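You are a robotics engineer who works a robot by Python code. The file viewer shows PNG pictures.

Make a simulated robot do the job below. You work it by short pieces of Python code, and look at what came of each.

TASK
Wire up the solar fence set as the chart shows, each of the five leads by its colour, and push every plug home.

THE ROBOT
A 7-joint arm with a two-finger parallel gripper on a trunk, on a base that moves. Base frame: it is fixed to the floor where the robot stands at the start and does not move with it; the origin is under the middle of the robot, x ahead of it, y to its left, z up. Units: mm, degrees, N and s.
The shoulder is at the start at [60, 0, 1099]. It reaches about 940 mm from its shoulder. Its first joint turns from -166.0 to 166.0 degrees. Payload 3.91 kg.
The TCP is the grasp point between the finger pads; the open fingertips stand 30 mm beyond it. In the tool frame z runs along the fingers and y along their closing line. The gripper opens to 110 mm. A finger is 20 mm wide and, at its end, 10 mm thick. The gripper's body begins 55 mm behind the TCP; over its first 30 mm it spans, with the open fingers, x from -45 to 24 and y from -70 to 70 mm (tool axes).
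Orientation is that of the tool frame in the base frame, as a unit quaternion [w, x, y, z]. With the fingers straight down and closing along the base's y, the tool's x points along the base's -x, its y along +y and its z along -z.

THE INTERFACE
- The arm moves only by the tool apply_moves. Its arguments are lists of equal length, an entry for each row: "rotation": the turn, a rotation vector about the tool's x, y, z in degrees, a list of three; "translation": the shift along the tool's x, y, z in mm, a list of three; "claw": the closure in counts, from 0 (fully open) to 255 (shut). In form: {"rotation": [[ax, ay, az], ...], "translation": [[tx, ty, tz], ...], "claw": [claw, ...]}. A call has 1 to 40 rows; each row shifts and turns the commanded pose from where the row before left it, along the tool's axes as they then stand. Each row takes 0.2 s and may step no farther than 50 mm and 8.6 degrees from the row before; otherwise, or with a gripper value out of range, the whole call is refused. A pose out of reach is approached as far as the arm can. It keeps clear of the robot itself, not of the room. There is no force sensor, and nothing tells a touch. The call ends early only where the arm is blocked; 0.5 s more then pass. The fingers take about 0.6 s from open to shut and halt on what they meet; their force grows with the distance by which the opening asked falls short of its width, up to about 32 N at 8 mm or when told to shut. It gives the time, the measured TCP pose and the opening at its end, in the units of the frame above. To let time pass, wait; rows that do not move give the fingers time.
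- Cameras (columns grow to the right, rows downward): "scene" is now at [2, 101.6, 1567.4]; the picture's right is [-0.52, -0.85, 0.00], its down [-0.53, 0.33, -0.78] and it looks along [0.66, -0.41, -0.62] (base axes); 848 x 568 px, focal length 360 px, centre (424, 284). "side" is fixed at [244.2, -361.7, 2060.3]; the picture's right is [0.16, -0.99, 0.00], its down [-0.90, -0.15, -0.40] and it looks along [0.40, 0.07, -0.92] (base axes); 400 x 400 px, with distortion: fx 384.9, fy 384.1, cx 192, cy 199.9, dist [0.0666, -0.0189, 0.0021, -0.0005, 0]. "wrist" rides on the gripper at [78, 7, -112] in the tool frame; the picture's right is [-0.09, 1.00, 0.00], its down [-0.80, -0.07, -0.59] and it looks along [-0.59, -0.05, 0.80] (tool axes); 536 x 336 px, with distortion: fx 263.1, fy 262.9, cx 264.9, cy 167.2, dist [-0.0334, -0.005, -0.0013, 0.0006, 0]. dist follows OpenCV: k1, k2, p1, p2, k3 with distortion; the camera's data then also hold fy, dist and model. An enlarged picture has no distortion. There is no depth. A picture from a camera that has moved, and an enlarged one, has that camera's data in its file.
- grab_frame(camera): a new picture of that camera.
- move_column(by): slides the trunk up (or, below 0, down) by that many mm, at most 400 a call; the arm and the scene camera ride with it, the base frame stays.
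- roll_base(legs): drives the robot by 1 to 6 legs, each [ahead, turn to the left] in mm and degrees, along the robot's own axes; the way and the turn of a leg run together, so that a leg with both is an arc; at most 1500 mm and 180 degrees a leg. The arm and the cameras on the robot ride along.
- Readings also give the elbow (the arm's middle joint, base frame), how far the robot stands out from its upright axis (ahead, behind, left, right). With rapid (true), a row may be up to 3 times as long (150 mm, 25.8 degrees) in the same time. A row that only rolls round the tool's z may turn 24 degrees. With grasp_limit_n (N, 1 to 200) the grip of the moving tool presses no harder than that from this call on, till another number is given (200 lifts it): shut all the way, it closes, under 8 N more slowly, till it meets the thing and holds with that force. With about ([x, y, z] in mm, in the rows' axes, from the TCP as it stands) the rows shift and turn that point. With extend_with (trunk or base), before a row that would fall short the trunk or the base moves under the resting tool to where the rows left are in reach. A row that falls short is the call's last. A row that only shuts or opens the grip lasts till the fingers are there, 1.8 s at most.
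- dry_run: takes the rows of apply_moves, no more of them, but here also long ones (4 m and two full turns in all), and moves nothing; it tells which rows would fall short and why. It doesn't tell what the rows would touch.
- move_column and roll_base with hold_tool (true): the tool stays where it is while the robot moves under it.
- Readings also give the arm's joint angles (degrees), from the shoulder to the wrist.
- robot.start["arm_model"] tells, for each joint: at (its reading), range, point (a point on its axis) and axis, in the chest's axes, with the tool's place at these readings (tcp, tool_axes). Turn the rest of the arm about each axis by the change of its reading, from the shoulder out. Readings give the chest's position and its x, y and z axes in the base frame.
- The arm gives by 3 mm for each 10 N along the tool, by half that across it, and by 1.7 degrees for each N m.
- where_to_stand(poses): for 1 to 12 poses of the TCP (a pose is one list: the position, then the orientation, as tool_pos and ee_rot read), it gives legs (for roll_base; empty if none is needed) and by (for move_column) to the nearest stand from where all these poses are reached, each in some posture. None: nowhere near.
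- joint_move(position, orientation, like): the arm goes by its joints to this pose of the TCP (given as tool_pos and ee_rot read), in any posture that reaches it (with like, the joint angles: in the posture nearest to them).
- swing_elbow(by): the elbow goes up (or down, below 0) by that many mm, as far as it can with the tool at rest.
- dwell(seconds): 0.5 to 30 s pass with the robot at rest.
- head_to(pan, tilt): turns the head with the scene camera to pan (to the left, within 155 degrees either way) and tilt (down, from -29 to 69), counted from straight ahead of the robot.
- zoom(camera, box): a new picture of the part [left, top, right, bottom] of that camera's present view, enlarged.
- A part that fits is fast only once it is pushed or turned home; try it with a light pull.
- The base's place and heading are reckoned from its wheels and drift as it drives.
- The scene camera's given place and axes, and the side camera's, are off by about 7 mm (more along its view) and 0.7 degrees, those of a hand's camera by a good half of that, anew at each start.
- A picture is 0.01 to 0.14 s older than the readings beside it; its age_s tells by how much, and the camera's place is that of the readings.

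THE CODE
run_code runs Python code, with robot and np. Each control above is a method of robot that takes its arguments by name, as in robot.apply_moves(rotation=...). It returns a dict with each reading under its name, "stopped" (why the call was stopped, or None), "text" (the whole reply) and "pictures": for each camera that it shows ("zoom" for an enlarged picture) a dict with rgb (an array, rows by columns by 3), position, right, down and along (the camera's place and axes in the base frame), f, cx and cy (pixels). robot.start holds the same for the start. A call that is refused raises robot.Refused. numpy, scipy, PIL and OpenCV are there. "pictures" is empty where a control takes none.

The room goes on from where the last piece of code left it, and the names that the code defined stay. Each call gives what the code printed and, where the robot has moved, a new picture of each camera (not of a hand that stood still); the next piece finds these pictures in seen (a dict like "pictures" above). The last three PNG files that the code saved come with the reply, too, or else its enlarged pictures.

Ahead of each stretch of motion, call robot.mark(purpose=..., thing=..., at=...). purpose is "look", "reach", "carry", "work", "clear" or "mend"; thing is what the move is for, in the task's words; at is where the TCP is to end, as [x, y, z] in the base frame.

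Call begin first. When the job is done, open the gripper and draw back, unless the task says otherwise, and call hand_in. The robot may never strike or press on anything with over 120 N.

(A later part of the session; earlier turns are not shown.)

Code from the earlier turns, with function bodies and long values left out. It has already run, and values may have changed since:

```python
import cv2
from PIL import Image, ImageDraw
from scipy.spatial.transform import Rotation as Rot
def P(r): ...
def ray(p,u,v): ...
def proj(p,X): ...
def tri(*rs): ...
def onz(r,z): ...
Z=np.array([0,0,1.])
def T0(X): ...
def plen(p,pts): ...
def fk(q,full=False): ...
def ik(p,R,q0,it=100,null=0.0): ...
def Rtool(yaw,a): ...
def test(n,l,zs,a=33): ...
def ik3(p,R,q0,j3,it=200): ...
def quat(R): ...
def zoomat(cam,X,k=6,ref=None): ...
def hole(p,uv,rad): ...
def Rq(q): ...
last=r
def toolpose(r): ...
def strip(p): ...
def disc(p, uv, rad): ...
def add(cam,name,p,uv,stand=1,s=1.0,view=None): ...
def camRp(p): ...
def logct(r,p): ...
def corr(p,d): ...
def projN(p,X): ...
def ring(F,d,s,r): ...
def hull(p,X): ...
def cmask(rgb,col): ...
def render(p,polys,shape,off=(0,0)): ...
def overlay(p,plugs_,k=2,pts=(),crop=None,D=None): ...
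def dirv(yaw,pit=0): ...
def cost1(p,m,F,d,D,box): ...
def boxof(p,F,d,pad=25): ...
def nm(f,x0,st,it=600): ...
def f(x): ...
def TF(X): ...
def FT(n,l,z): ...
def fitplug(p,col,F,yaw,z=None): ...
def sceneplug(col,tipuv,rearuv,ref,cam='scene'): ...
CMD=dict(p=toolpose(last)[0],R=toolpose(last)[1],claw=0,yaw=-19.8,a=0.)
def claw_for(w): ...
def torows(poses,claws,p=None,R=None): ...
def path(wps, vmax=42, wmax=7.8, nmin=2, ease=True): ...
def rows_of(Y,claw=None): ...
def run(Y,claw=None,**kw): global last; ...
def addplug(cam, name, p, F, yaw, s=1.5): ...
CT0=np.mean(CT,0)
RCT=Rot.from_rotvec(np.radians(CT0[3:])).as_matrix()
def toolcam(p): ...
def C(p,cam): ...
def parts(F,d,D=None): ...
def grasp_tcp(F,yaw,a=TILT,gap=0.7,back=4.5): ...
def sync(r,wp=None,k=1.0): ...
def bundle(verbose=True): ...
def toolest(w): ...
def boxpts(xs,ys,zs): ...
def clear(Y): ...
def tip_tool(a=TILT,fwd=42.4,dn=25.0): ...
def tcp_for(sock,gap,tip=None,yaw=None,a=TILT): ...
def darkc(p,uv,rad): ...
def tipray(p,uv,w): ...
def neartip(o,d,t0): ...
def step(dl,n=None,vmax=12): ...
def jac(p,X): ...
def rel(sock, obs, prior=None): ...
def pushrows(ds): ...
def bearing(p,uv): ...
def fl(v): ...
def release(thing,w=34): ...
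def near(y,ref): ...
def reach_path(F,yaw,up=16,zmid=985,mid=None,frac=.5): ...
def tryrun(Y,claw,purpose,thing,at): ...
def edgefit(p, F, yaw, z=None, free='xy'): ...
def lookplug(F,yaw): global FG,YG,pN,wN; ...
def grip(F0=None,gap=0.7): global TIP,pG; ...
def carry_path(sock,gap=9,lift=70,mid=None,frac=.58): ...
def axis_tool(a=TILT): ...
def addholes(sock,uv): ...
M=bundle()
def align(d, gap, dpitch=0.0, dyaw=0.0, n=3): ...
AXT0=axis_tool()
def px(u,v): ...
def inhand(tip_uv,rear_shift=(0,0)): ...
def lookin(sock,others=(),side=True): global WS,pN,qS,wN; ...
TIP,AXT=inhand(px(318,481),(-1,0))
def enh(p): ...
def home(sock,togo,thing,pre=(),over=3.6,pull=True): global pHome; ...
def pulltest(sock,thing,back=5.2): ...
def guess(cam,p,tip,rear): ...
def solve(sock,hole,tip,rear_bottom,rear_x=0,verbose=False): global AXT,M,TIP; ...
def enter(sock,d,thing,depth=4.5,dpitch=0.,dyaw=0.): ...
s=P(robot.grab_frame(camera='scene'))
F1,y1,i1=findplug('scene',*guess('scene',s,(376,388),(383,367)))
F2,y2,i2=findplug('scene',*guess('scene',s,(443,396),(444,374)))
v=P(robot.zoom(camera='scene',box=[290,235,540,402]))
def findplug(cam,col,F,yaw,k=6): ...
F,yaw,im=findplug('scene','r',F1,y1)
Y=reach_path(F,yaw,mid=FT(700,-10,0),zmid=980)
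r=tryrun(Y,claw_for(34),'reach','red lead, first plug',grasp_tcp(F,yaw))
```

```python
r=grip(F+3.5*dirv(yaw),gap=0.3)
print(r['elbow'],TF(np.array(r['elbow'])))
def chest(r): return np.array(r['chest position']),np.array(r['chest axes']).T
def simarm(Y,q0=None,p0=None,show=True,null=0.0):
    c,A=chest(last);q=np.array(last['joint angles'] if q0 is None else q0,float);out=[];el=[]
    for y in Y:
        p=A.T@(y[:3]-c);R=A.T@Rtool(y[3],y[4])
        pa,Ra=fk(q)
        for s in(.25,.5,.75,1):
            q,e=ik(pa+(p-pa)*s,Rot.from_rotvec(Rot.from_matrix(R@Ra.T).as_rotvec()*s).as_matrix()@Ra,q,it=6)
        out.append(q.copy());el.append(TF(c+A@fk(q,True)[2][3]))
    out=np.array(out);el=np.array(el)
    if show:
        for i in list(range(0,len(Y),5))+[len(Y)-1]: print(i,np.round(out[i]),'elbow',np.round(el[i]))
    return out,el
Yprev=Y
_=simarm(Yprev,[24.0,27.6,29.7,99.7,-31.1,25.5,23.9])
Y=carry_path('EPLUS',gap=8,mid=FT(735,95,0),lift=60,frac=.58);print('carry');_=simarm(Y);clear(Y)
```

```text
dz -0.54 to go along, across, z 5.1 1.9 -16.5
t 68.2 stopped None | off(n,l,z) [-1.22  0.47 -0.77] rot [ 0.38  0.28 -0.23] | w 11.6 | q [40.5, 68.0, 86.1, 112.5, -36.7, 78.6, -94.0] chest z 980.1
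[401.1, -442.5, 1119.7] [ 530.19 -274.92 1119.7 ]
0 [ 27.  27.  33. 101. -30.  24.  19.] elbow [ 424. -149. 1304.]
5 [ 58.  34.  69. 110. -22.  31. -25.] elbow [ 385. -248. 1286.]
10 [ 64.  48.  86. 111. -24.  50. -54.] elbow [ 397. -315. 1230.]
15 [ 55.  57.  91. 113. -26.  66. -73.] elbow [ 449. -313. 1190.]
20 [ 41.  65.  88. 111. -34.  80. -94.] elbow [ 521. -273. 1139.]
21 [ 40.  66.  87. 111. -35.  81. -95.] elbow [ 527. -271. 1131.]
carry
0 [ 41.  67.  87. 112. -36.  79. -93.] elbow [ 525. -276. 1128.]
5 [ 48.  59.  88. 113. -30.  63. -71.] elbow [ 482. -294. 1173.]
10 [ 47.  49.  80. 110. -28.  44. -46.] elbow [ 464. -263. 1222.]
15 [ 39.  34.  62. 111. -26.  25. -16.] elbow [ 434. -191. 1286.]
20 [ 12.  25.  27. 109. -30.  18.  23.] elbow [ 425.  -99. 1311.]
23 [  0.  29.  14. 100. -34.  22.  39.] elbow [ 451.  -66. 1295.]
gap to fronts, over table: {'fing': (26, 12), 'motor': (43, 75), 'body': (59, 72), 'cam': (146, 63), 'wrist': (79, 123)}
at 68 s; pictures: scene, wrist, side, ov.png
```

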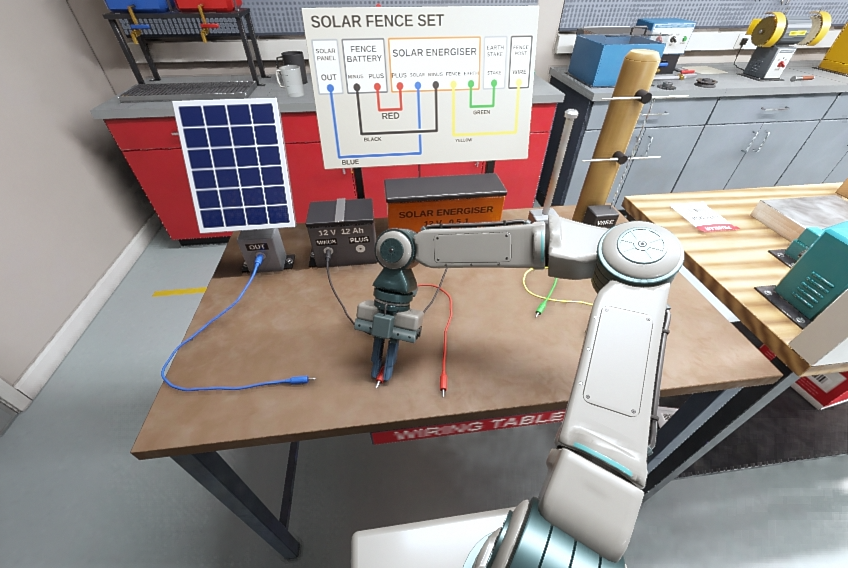

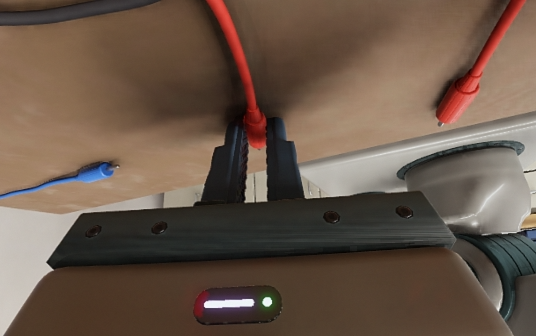

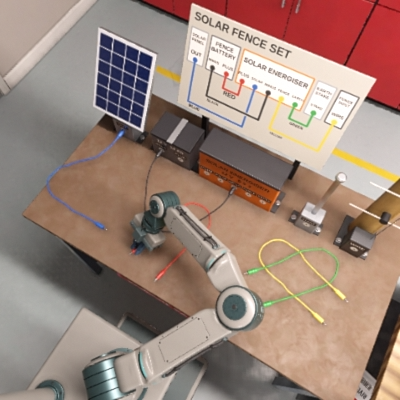

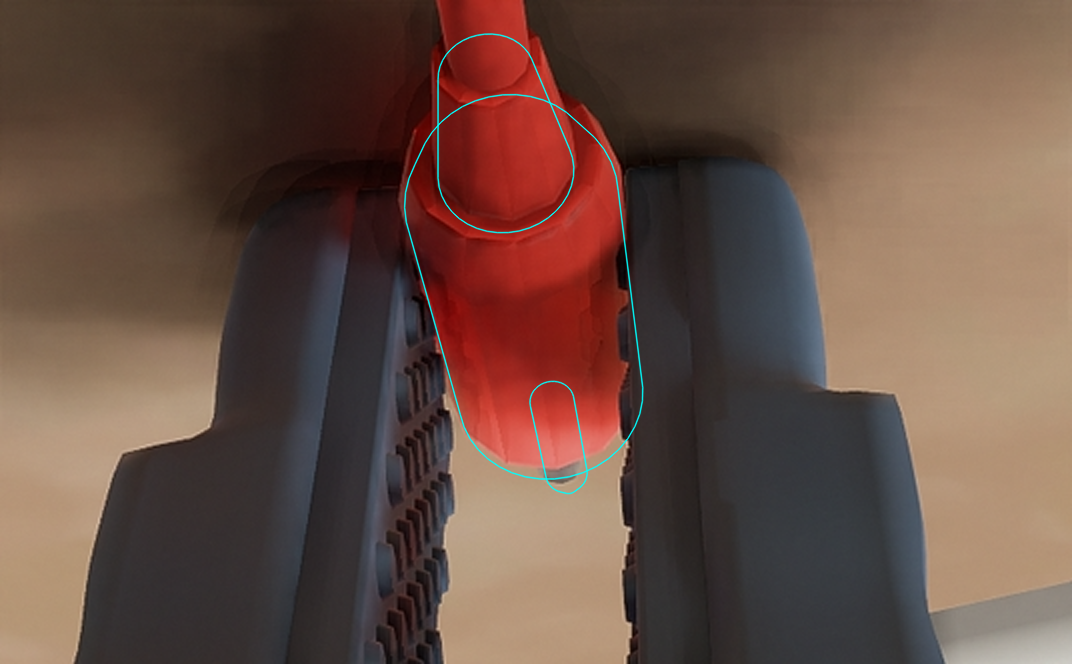

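```python
r=tryrun(Y,None,'carry','red lead, first plug, to the energiser PLUS',tcp_for('EPLUS',-14))
if r: lookin('EPLUS',['ESOL','BPLUS','EFEN'],side=False)
```

```text
gap to fronts, over table: {'fing': (26, 12), 'motor': (43, 75), 'body': (59, 72), 'cam': (146, 63), 'wrist': (79, 123)}
24 rows: every row is in reach
t 73.5 stopped None | off(n,l,z) [ 0.62  0.78 -1.48] rot [ 0.25 -0.01 -0.32] | w 11.6 | q [-0.5, 28.9, 13.0, 100.1, -33.2, 22.1, 38.6] chest z 979.1
tool-CMD [-0.99  0.43 -1.  ] hole - tip [ 9.04 -0.33  1.08]
px hole [326.39 498.06] px tip [318.45 424.14]
at 73 s; pictures: scene, wrist, side, ov.png
```

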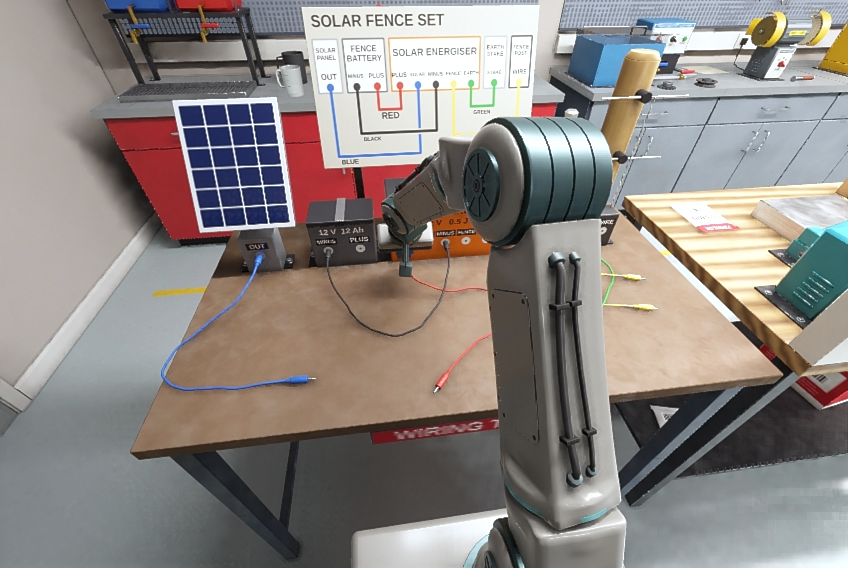

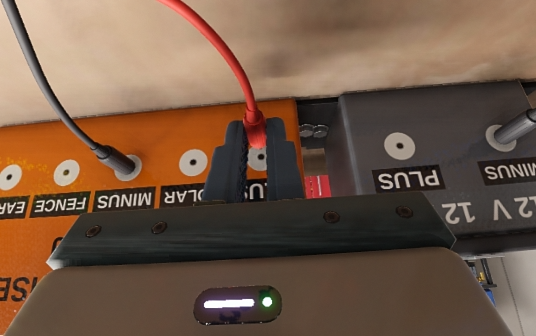

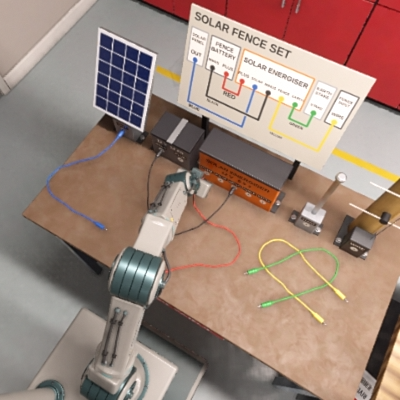

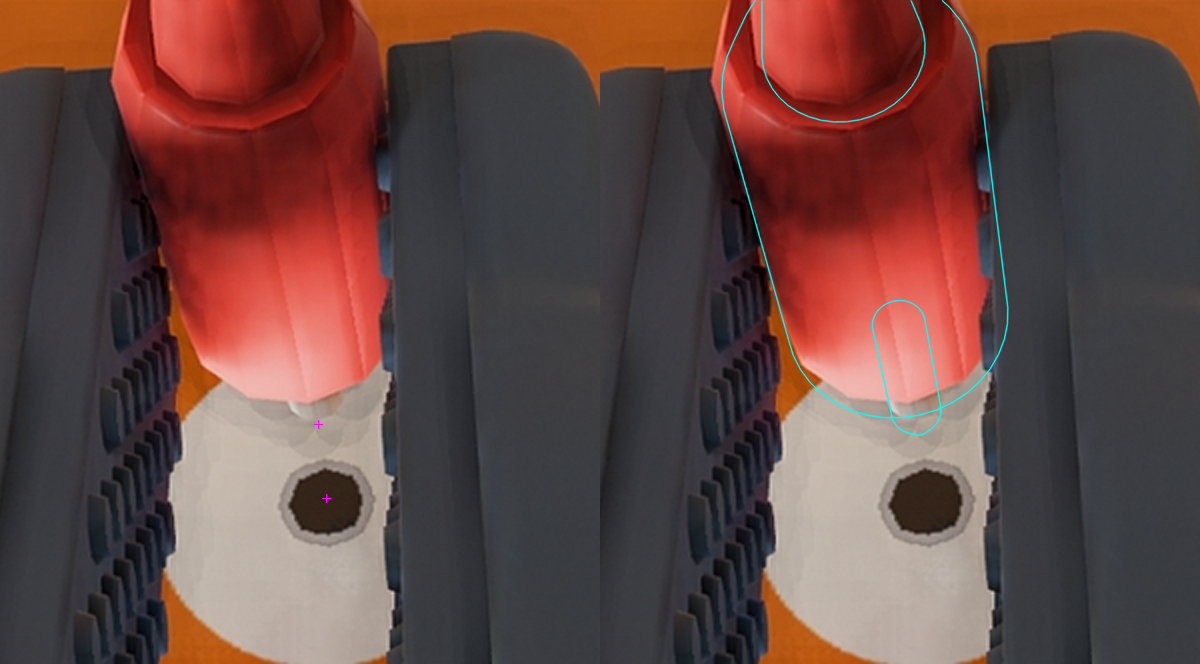

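```python
d=solve('EPLUS',(327,502),(318,409),101,-2)
def seatview(socks,k=6):
    ims=[];wc=C(robot.grab_frame(camera='wrist'),'wrist')
    for s_ in socks:
        q=C(zoomat('wrist',M['X'][s_]-M['N']*8,k,wc),'wrist');q['rgb']=(np.clip(q['rgb']/np.percentile(q['rgb'],99),0,1)**.7*255).astype(np.uint8)
        im=overlay(q,[(M['X'][s_],M['N'])],2);X=ring(M['X'][s_],M['N'],0,11.4)
        cv2.polylines(im,[np.round(((projN(q,X)+.5)*2-.5)*16).astype(np.int32)],True,(255,0,255),1,cv2.LINE_AA,4);ims.append(im)
    Image.fromarray(np.vstack(ims)).save('ov2.png')
seatview(['BMIN','EMIN'])
```

```text
ESOL [0.17 2.34]
BPLUS [-0.33  0.87]
EFEN [1.24 2.86]
tip [-21.48   0.03  44.36] plug pitch -0.3 yaw -0.1
hole - tip [ 9.46 -0.37  2.16] | V [ 0.02 -0.13 -0.08  0.02 -0.01  0.05]
at 73 s; pictures: ov.png, ov2.png
```

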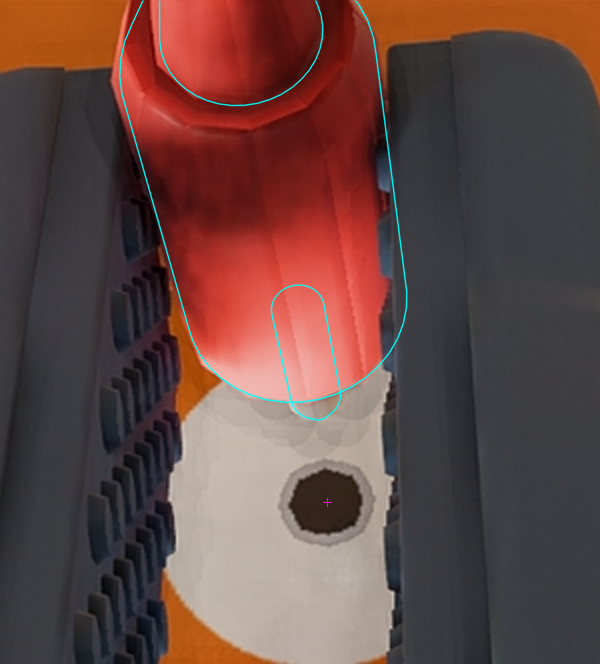

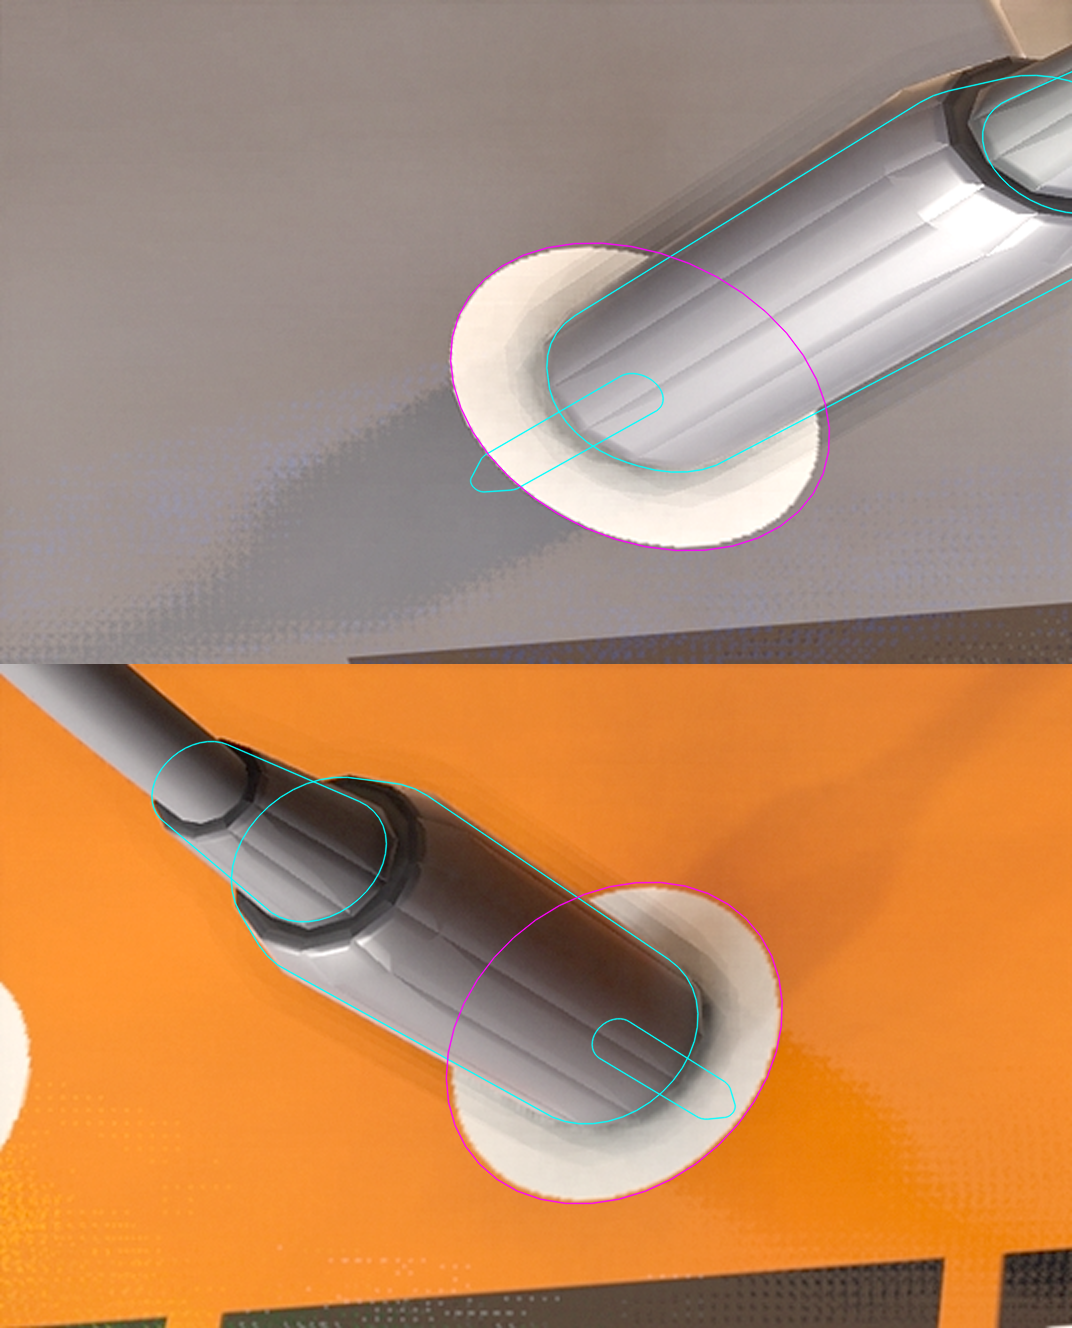

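```python
def backray(s):
    global TIP
    cc=CT0[:3]+RCT@M['wrist'][:3];u=(TIP-cc)/np.linalg.norm(TIP-cc);TIP=TIP-u*s
    te,Re=toolest(pN);return Re@u*s
d=d+TF(backray(1.1));print(d)
enter('EPLUS',d,'red plug in the energiser PLUS')
```

```text
[10.46 -0.44  1.7 ]
t 74.7 stopped None | off(n,l,z) [-0.4  -0.12  0.15] rot [ 0.27  0.13 -0.31] | w 11.6 | q [0.4, 30.7, 14.0, 96.9, -32.4, 23.8, 36.8] chest z 979.1
tool-CMD [-0.73 -1.25  0.16] hole - tip [-3.7   1.21 -0.04]
px hole [333.05 380.99] px tip [318. 409.]
lag -0.6
at 75 s; pictures: scene, wrist, side, ov.png
```

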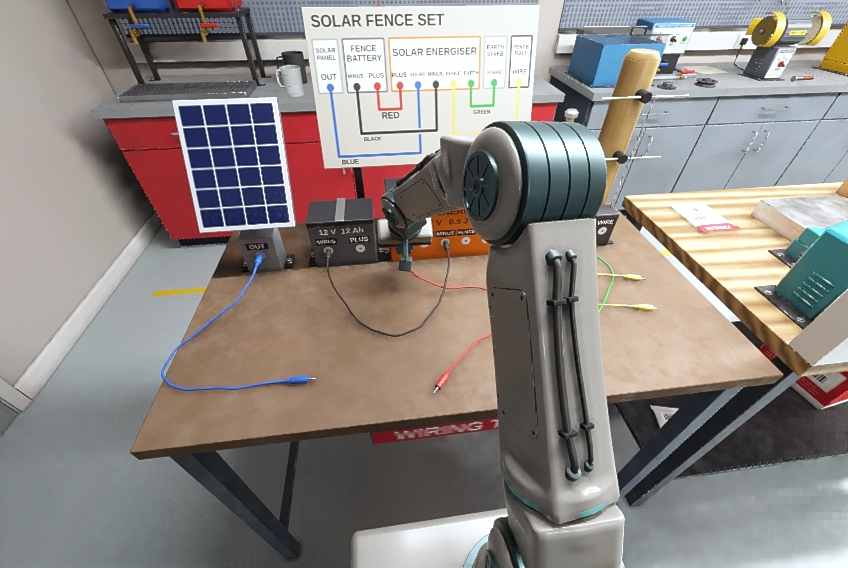

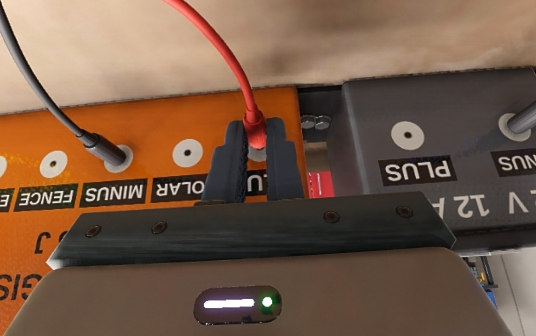

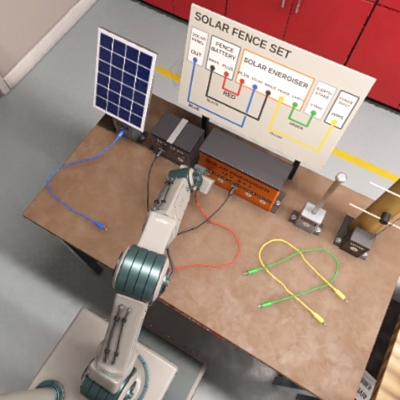

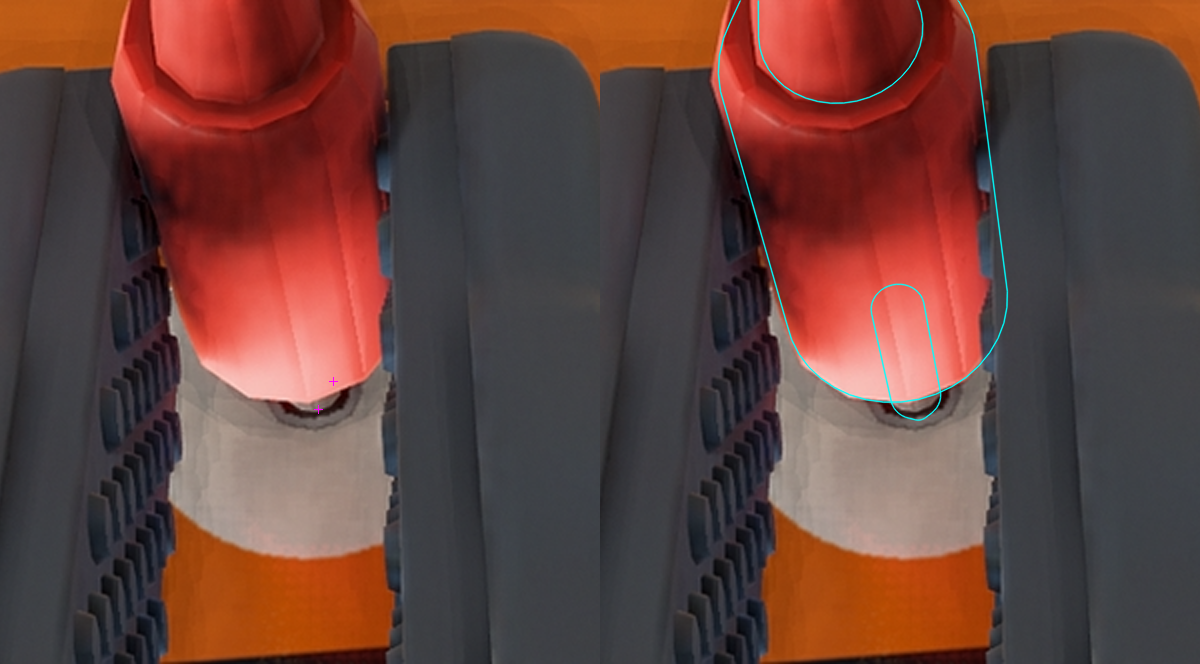

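```python
def ringpx(p):
    # rim and disc edge along the picture's column through the plug's front (in doubled px)
    col=cv2.GaussianBlur(p['rgb'].astype(np.float32),(0,0),0.8)[:,260:272].mean(1);g=np.linalg.norm(col[2:]-col[:-2],axis=1)
    from scipy.signal import find_peaks
    pk,_=find_peaks(g[185:300],height=g[185:300].max()*.15,distance=6);return [(2*int(i+186),int(g[i+185])) for i in pk]
lag=home('EPLUS',10.7,'red plug in the energiser PLUS',over=4.0);print(ringpx(pN))
```

```text
t 76.2 stopped None | off(n,l,z) [-1.9  -0.33  0.55] rot [ 0.47  0.58 -0.28] | w 11.6 | q [1.0, 32.5, 14.8, 93.9, -31.5, 25.6, 35.2] chest z 979.2
tool-CMD [-4.99 -0.02 -0.4 ] hole - tip [-13.93  -0.07   0.85]
px hole [296.51 318.35] px tip [318. 409.]
lag -3.4
[(400, 101), (424, 16), (482, 62), (580, 54)]
at 76 s; pictures: scene, wrist, side, ov.png
```

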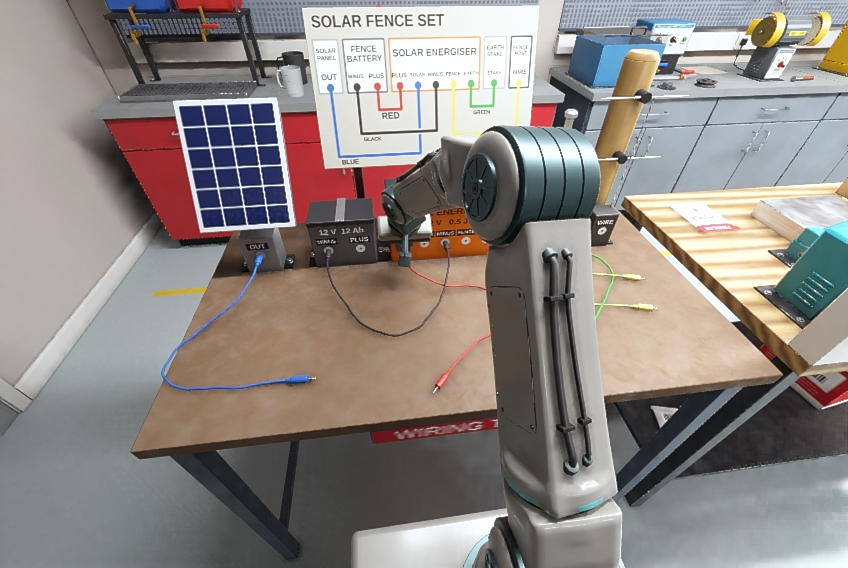

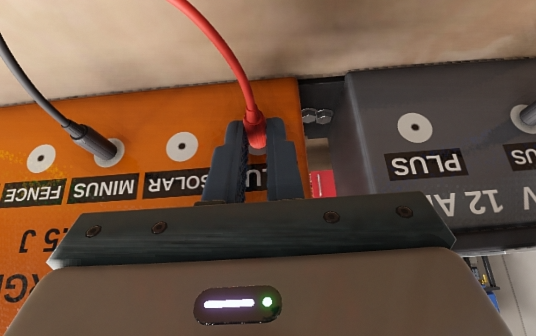

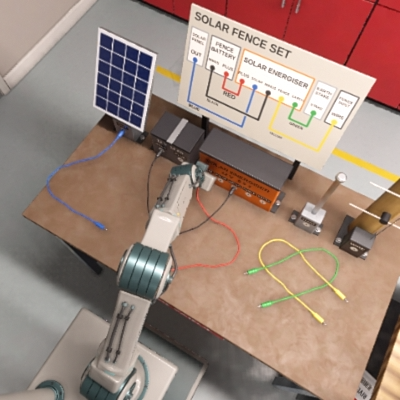

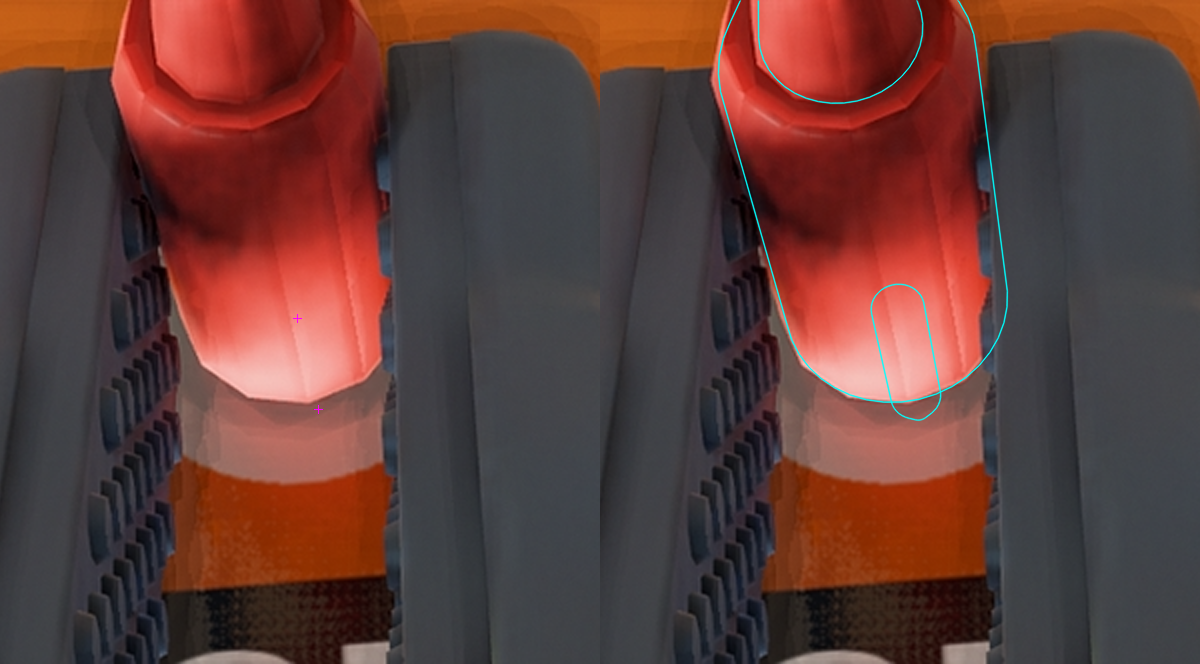

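```python
pulltest('EPLUS','red plug in the energiser PLUS',5.0);print(ringpx(pN))
s=P(robot.grab_frame(camera='scene'))
def tipfit(cam,col,tip,rear):
    ref=P(robot.grab_frame(camera=cam));F,yaw=guess(cam,ref,tip,rear)
    p=C(zoomat(cam,F-dirv(yaw)*14,6,C(ref,cam)),cam)
    if col!='k': F,yaw=fitplug(p,col,F,yaw);F,yaw=fitplug(p,col,F,yaw)
    else: F,yaw=edgefit(p,F,yaw)
    print(cam,TF(F),'yaw',round(yaw-M['th'],1));return F,yaw,overlay(p,[(F,dirv(yaw))],2 if cam=='scene' else 3,crop=(F-dirv(yaw)*12,200))
F,yaw,im=tipfit('scene','r',(433,393),(446,374));Image.fromarray(im).save('ov.png')
def preview(F,yaw,**kw):
    sv=dict(CMD);p0=CMD['p'].copy();end=p0-M['N']*22+Z*30;Y0=np.array([np.r_[p,CMD['yaw'],CMD['a']] for p in(p0,(p0+end)/2,end)])
    CMD['p']=end;Y=reach_path(F,yaw,**kw);CMD.update(sv);clear(Y);return simarm(np.vstack([Y0,Y]))
_=preview(F,yaw,mid=FT(680,-10,0),zmid=980)
```

```text
t 76.9 stopped None | off(n,l,z) [ 2.82 -0.44  0.15] rot [ 0.3   0.02 -0.05] | w 11.6 | q [0.6, 32.0, 14.2, 94.8, -32.1, 24.2, 36.0] chest z 979.1
tool-CMD [ 0.35 -0.71  0.2 ] hole - tip [-14.63   0.56  -0.33]
px hole [306.09 296.18] px tip [318. 409.]
lag 1.6
[(400, 106), (424, 17), (486, 60), (584, 50)]
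scene [530.84  -9.96 866.29] yaw 138.6
gap to fronts, over table: {'fing': (31, 17), 'motor': (48, 80), 'body': (62, 77), 'cam': (150, 68), 'wrist': (85, 128)}
0 [  1.  32.  14.  95. -32.  24.  36.] elbow [ 467.  -66. 1283.]
5 [ 22.  23.  35. 107. -21.  22.   8.] elbow [ 408. -119. 1317.]
10 [ 63.  32.  77. 117. -12.  32. -42.] elbow [ 363. -243. 1297.]
15 [ 74.  46.  92. 121. -17.  54. -69.] elbow [ 347. -327. 1243.]
20 [ 69.  56.  92. 123. -25.  72. -92.] elbow [ 384. -355. 1192.]
22 [ 65.  59.  88. 123. -30.  72. -96.] elbow [ 409. -355. 1172.]
at 77 s; pictures: scene, wrist, side, ov2.png, ov.png
```

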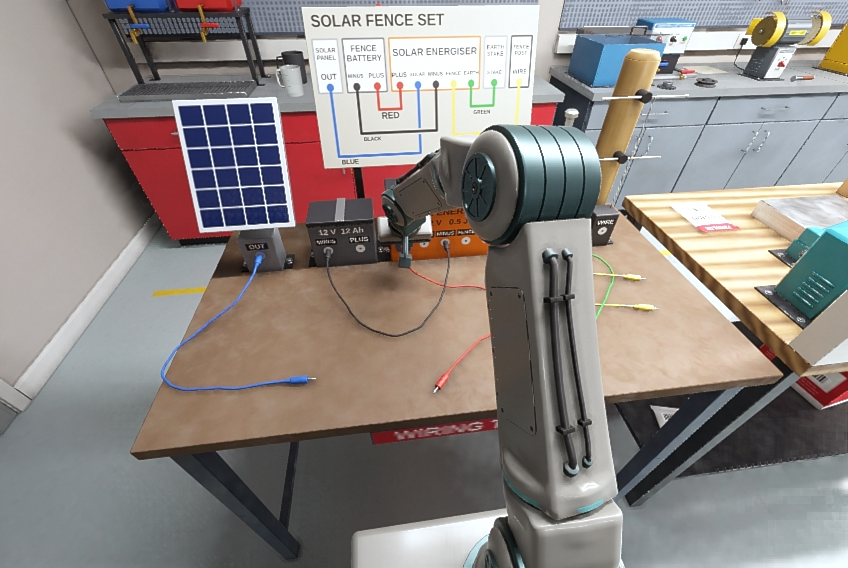

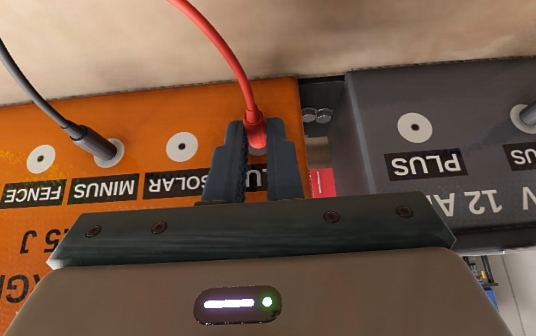

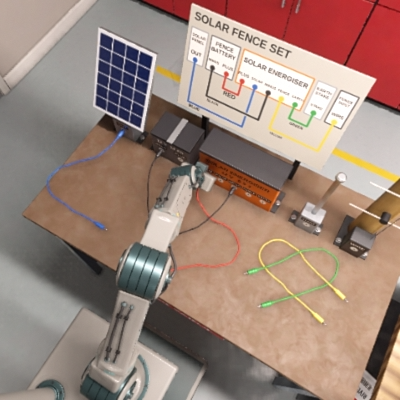

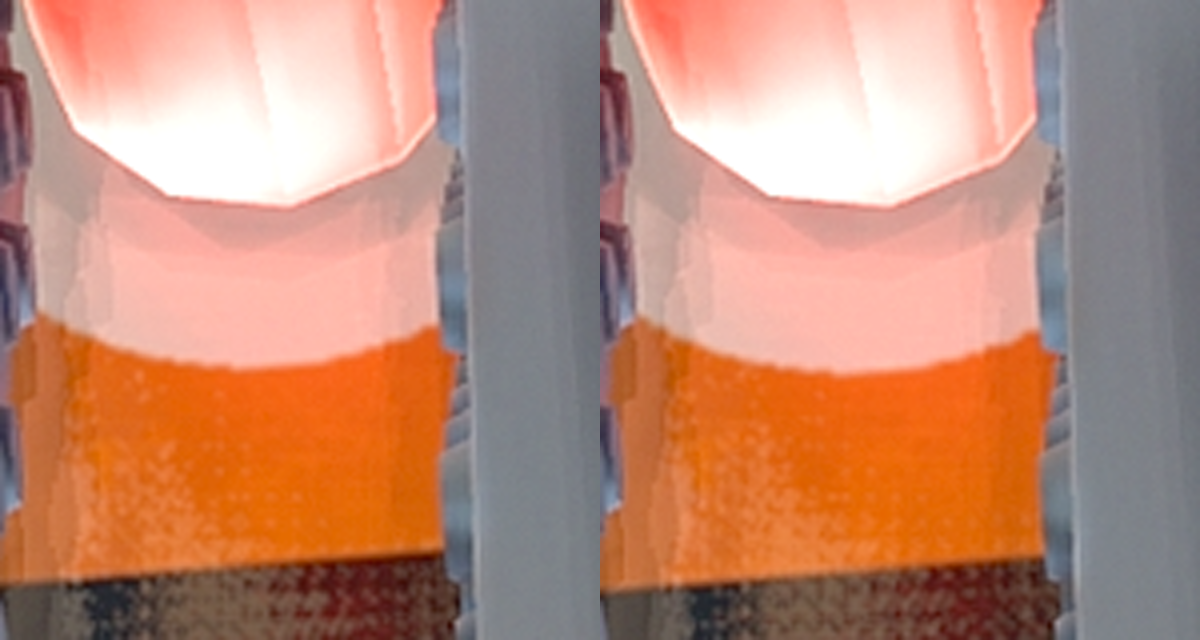

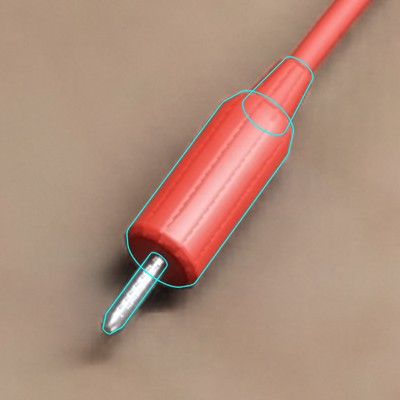

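```python
AXT=AXT0
release('red plug in the energiser PLUS')
Y=reach_path(F,yaw,mid=FT(680,-10,0),zmid=980)
r=tryrun(Y,claw_for(34),'reach','red lead, second plug',grasp_tcp(F,yaw))
if r: lookplug(F,yaw)
```

```text
t 78.4 stopped None | off(n,l,z) [ 1.52 -0.03  0.15] rot [ 0.17  0.52 -0.12] | w 33.8 | q [1.8, 27.2, 16.0, 97.3, -30.0, 27.1, 34.3] chest z 979.1
gap to fronts, over table: {'fing': (31, 17), 'motor': (48, 80), 'body': (62, 77), 'cam': (150, 68), 'wrist': (85, 128)}
20 rows: every row is in reach
t 82.7 stopped None | off(n,l,z) [2.49 0.53 1.22] rot [ 0.37  0.26 -0.27] | w 33.8 | q [64.9, 59.6, 87.7, 123.0, -29.7, 72.3, -95.5] chest z 979.2
tool-CMD [2.91 0.46 0.48] | plug shift along, across -1.1 -1.0 yaw -0.2
at 83 s; pictures: scene, wrist, side, ov.png
```

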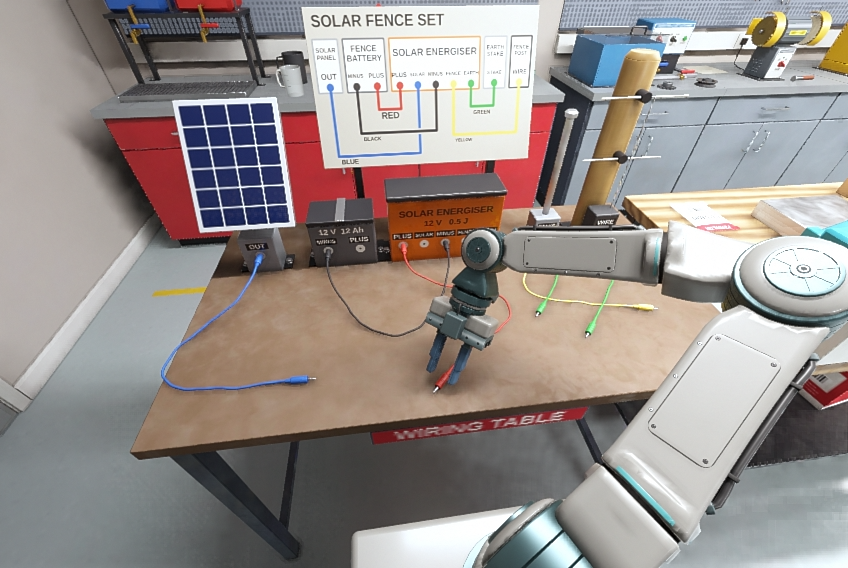

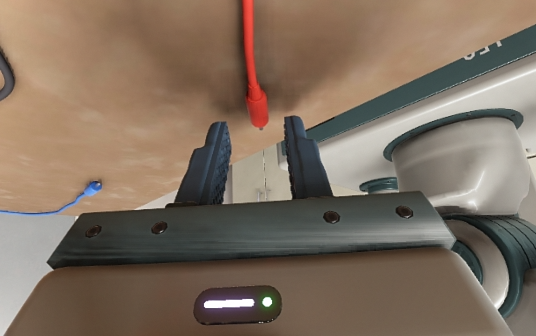

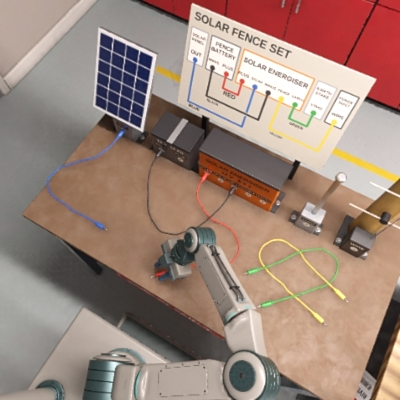

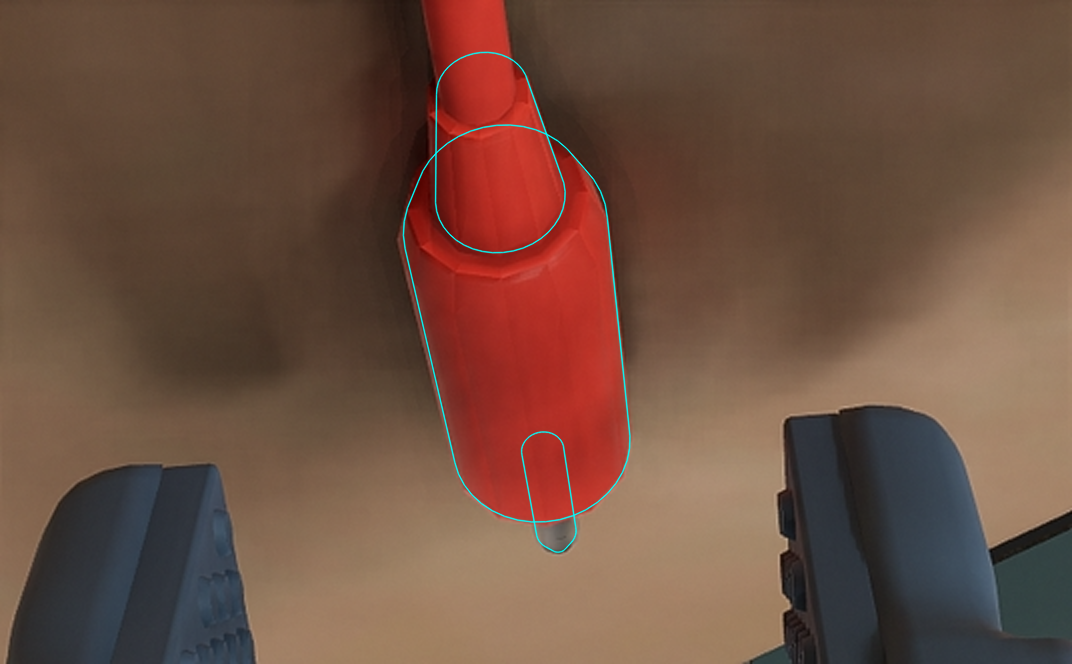

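```python
r=grip(F,gap=0.3)
AXT=AXT0
Y=carry_path('BPLUS',gap=8,mid=FT(680,85,0),lift=60,frac=.58);_=simarm(Y)
```

```text
dz 0.45 to go along, across, z 1.6 1.3 -17.3
t 84.5 stopped None | off(n,l,z) [-1.42 -0.07  0.92] rot [ 0.28  0.32 -0.23] | w 11.6 | q [64.3, 60.4, 85.7, 124.1, -31.3, 70.4, -95.4] chest z 979.7
0 [ 65.  59.  87. 124. -30.  71. -95.] elbow [ 409. -357. 1171.]
5 [ 69.  49.  90. 126. -21.  50. -70.] elbow [ 374. -328. 1231.]
10 [ 54.  31.  77. 124. -13.  26. -40.] elbow [ 386. -220. 1300.]
15 [  8.  21.  30. 115. -18.  15.   6.] elbow [ 401.  -79. 1324.]
20 [-22.  32.  -1.  94. -27.  26.  43.] elbow [ 452.   11. 1282.]
20 [-22.  32.  -1.  94. -27.  26.  43.] elbow [ 452.   11. 1282.]
at 85 s; pictures: scene, wrist, side, ov.png
```

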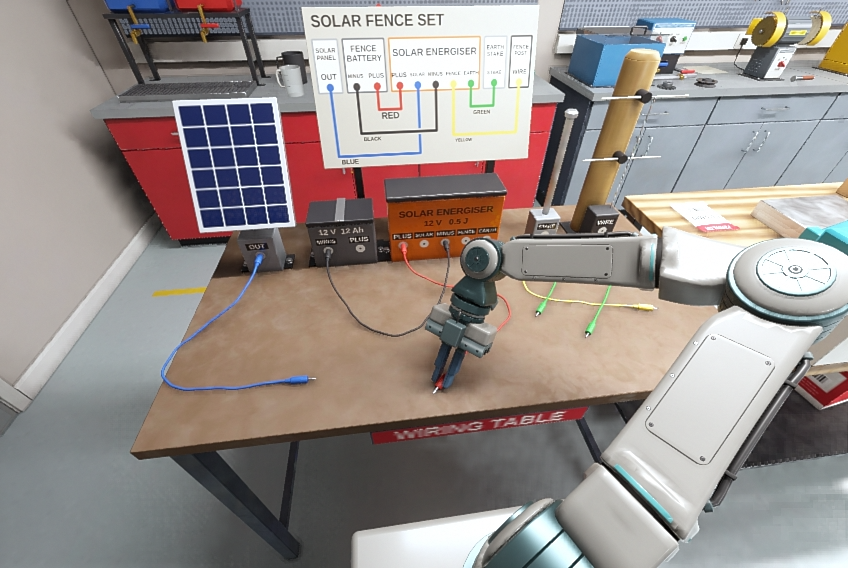

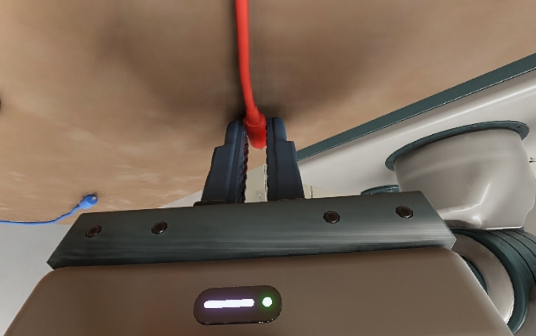

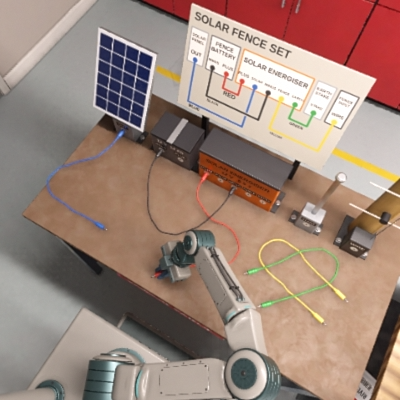

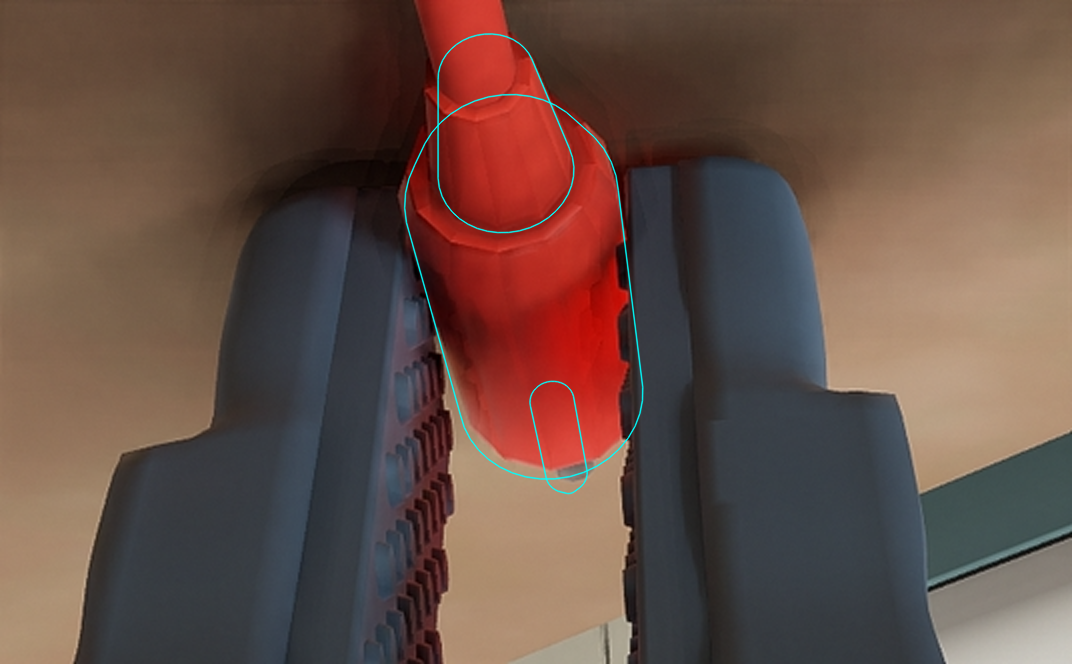

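```python
r=tryrun(Y,None,'carry','red lead, second plug, to the battery PLUS',tcp_for('BPLUS',-14))
if r: lookin('BPLUS',['ESOL'],side=True)
```

```text
gap to fronts, over table: {'fing': (26, 12), 'motor': (43, 76), 'body': (59, 73), 'cam': (146, 64), 'wrist': (79, 123)}
21 rows: every row is in reach
t 89.2 stopped None | off(n,l,z) [-1.24 -0.77 -2.01] rot [ 0.1   0.16 -0.13] | w 11.6 | q [-22.5, 31.8, -1.9, 94.2, -25.4, 25.2, 42.0] chest z 979.7
tool-CMD [-2.92 -0.48 -1.5 ] hole - tip [10.99  0.54  1.62]
px hole [342.19 516.68] px tip [318.46 424.1 ]
at 89 s; pictures: scene, wrist, side, ov.png, ov3.png
```

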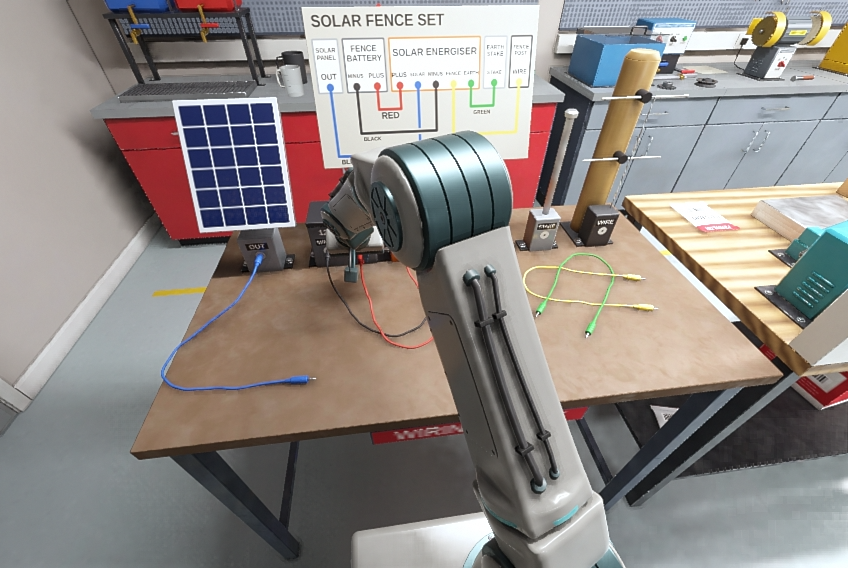

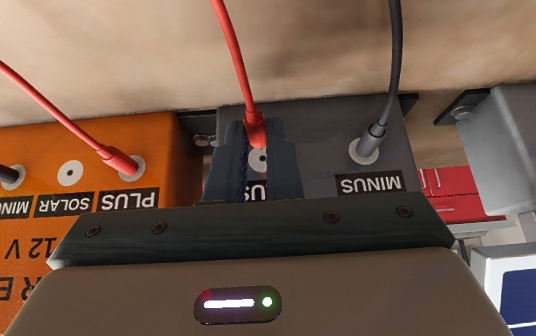

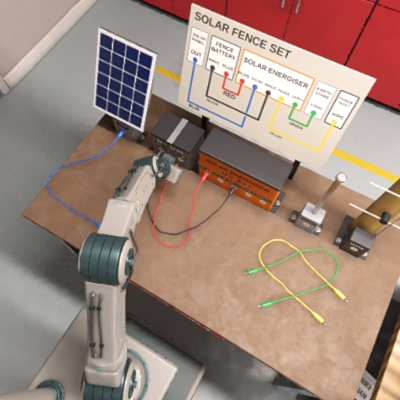

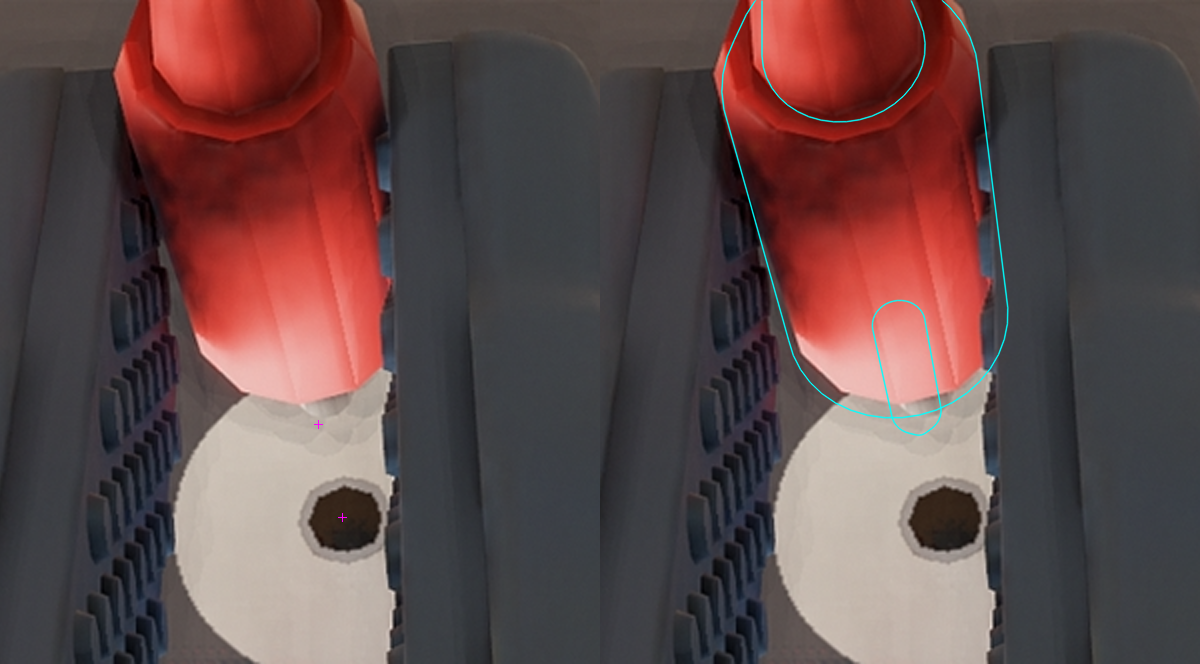

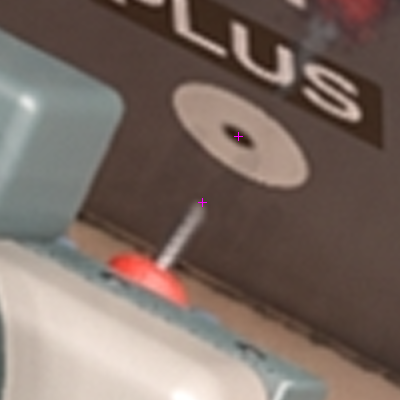

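```python
d=solve('BPLUS',(345,519),(328,407),110,-4)
x=rel('BPLUS',[(pN,px(345,519)-px(328,407),1.5),(qS,((237-199)/4,(136-206)/4),.7)])
```

```text
ESOL [3.08 1.75]
tip [-21.56   0.64  44.6 ] plug pitch -1.0 yaw 1.0
hole - tip [11.26  0.06  2.79] | V [-0.09 -0.09 -0.15  0.01 -0.03  0.02]
hole - tip [10.88  0.12  3.3 ] res [0.06 0.03 0.1  0.11]
at 89 s; pictures: ov.png
```

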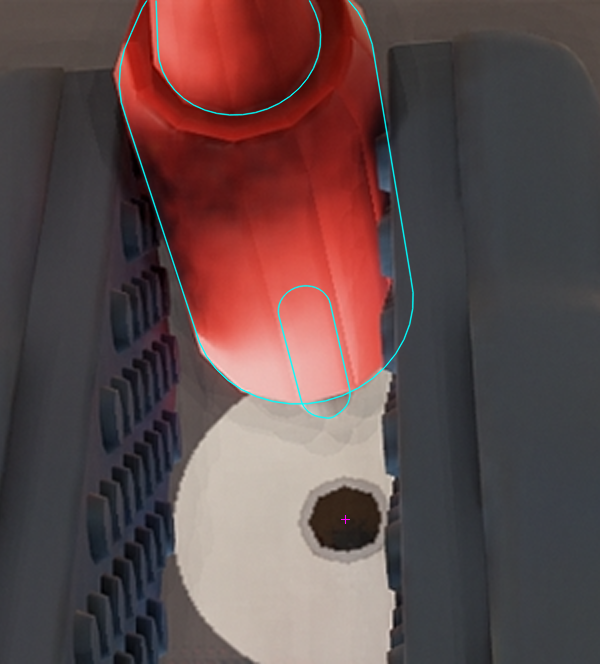

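```python
enter('BPLUS',np.array([11.2,0.08,2.9]),'red plug in the battery PLUS',dpitch=0.7,dyaw=-0.7);print(ringpx(pN))
```

```text
t 90.4 stopped None | off(n,l,z) [ 0.19  1.12 -0.82] rot [ 0.21  0.33 -0.05] | w 11.6 | q [-22.3, 33.4, -2.0, 91.1, -25.2, 26.4, 41.9] chest z 979.8
tool-CMD [-1.63 -0.15  0.42] hole - tip [-2.73  0.11 -0.4 ]
px hole [325.46 382.46] px tip [328. 407.]
lag -0.7
[(404, 163), (424, 37), (554, 99)]
at 90 s; pictures: scene, wrist, side, ov.png
```

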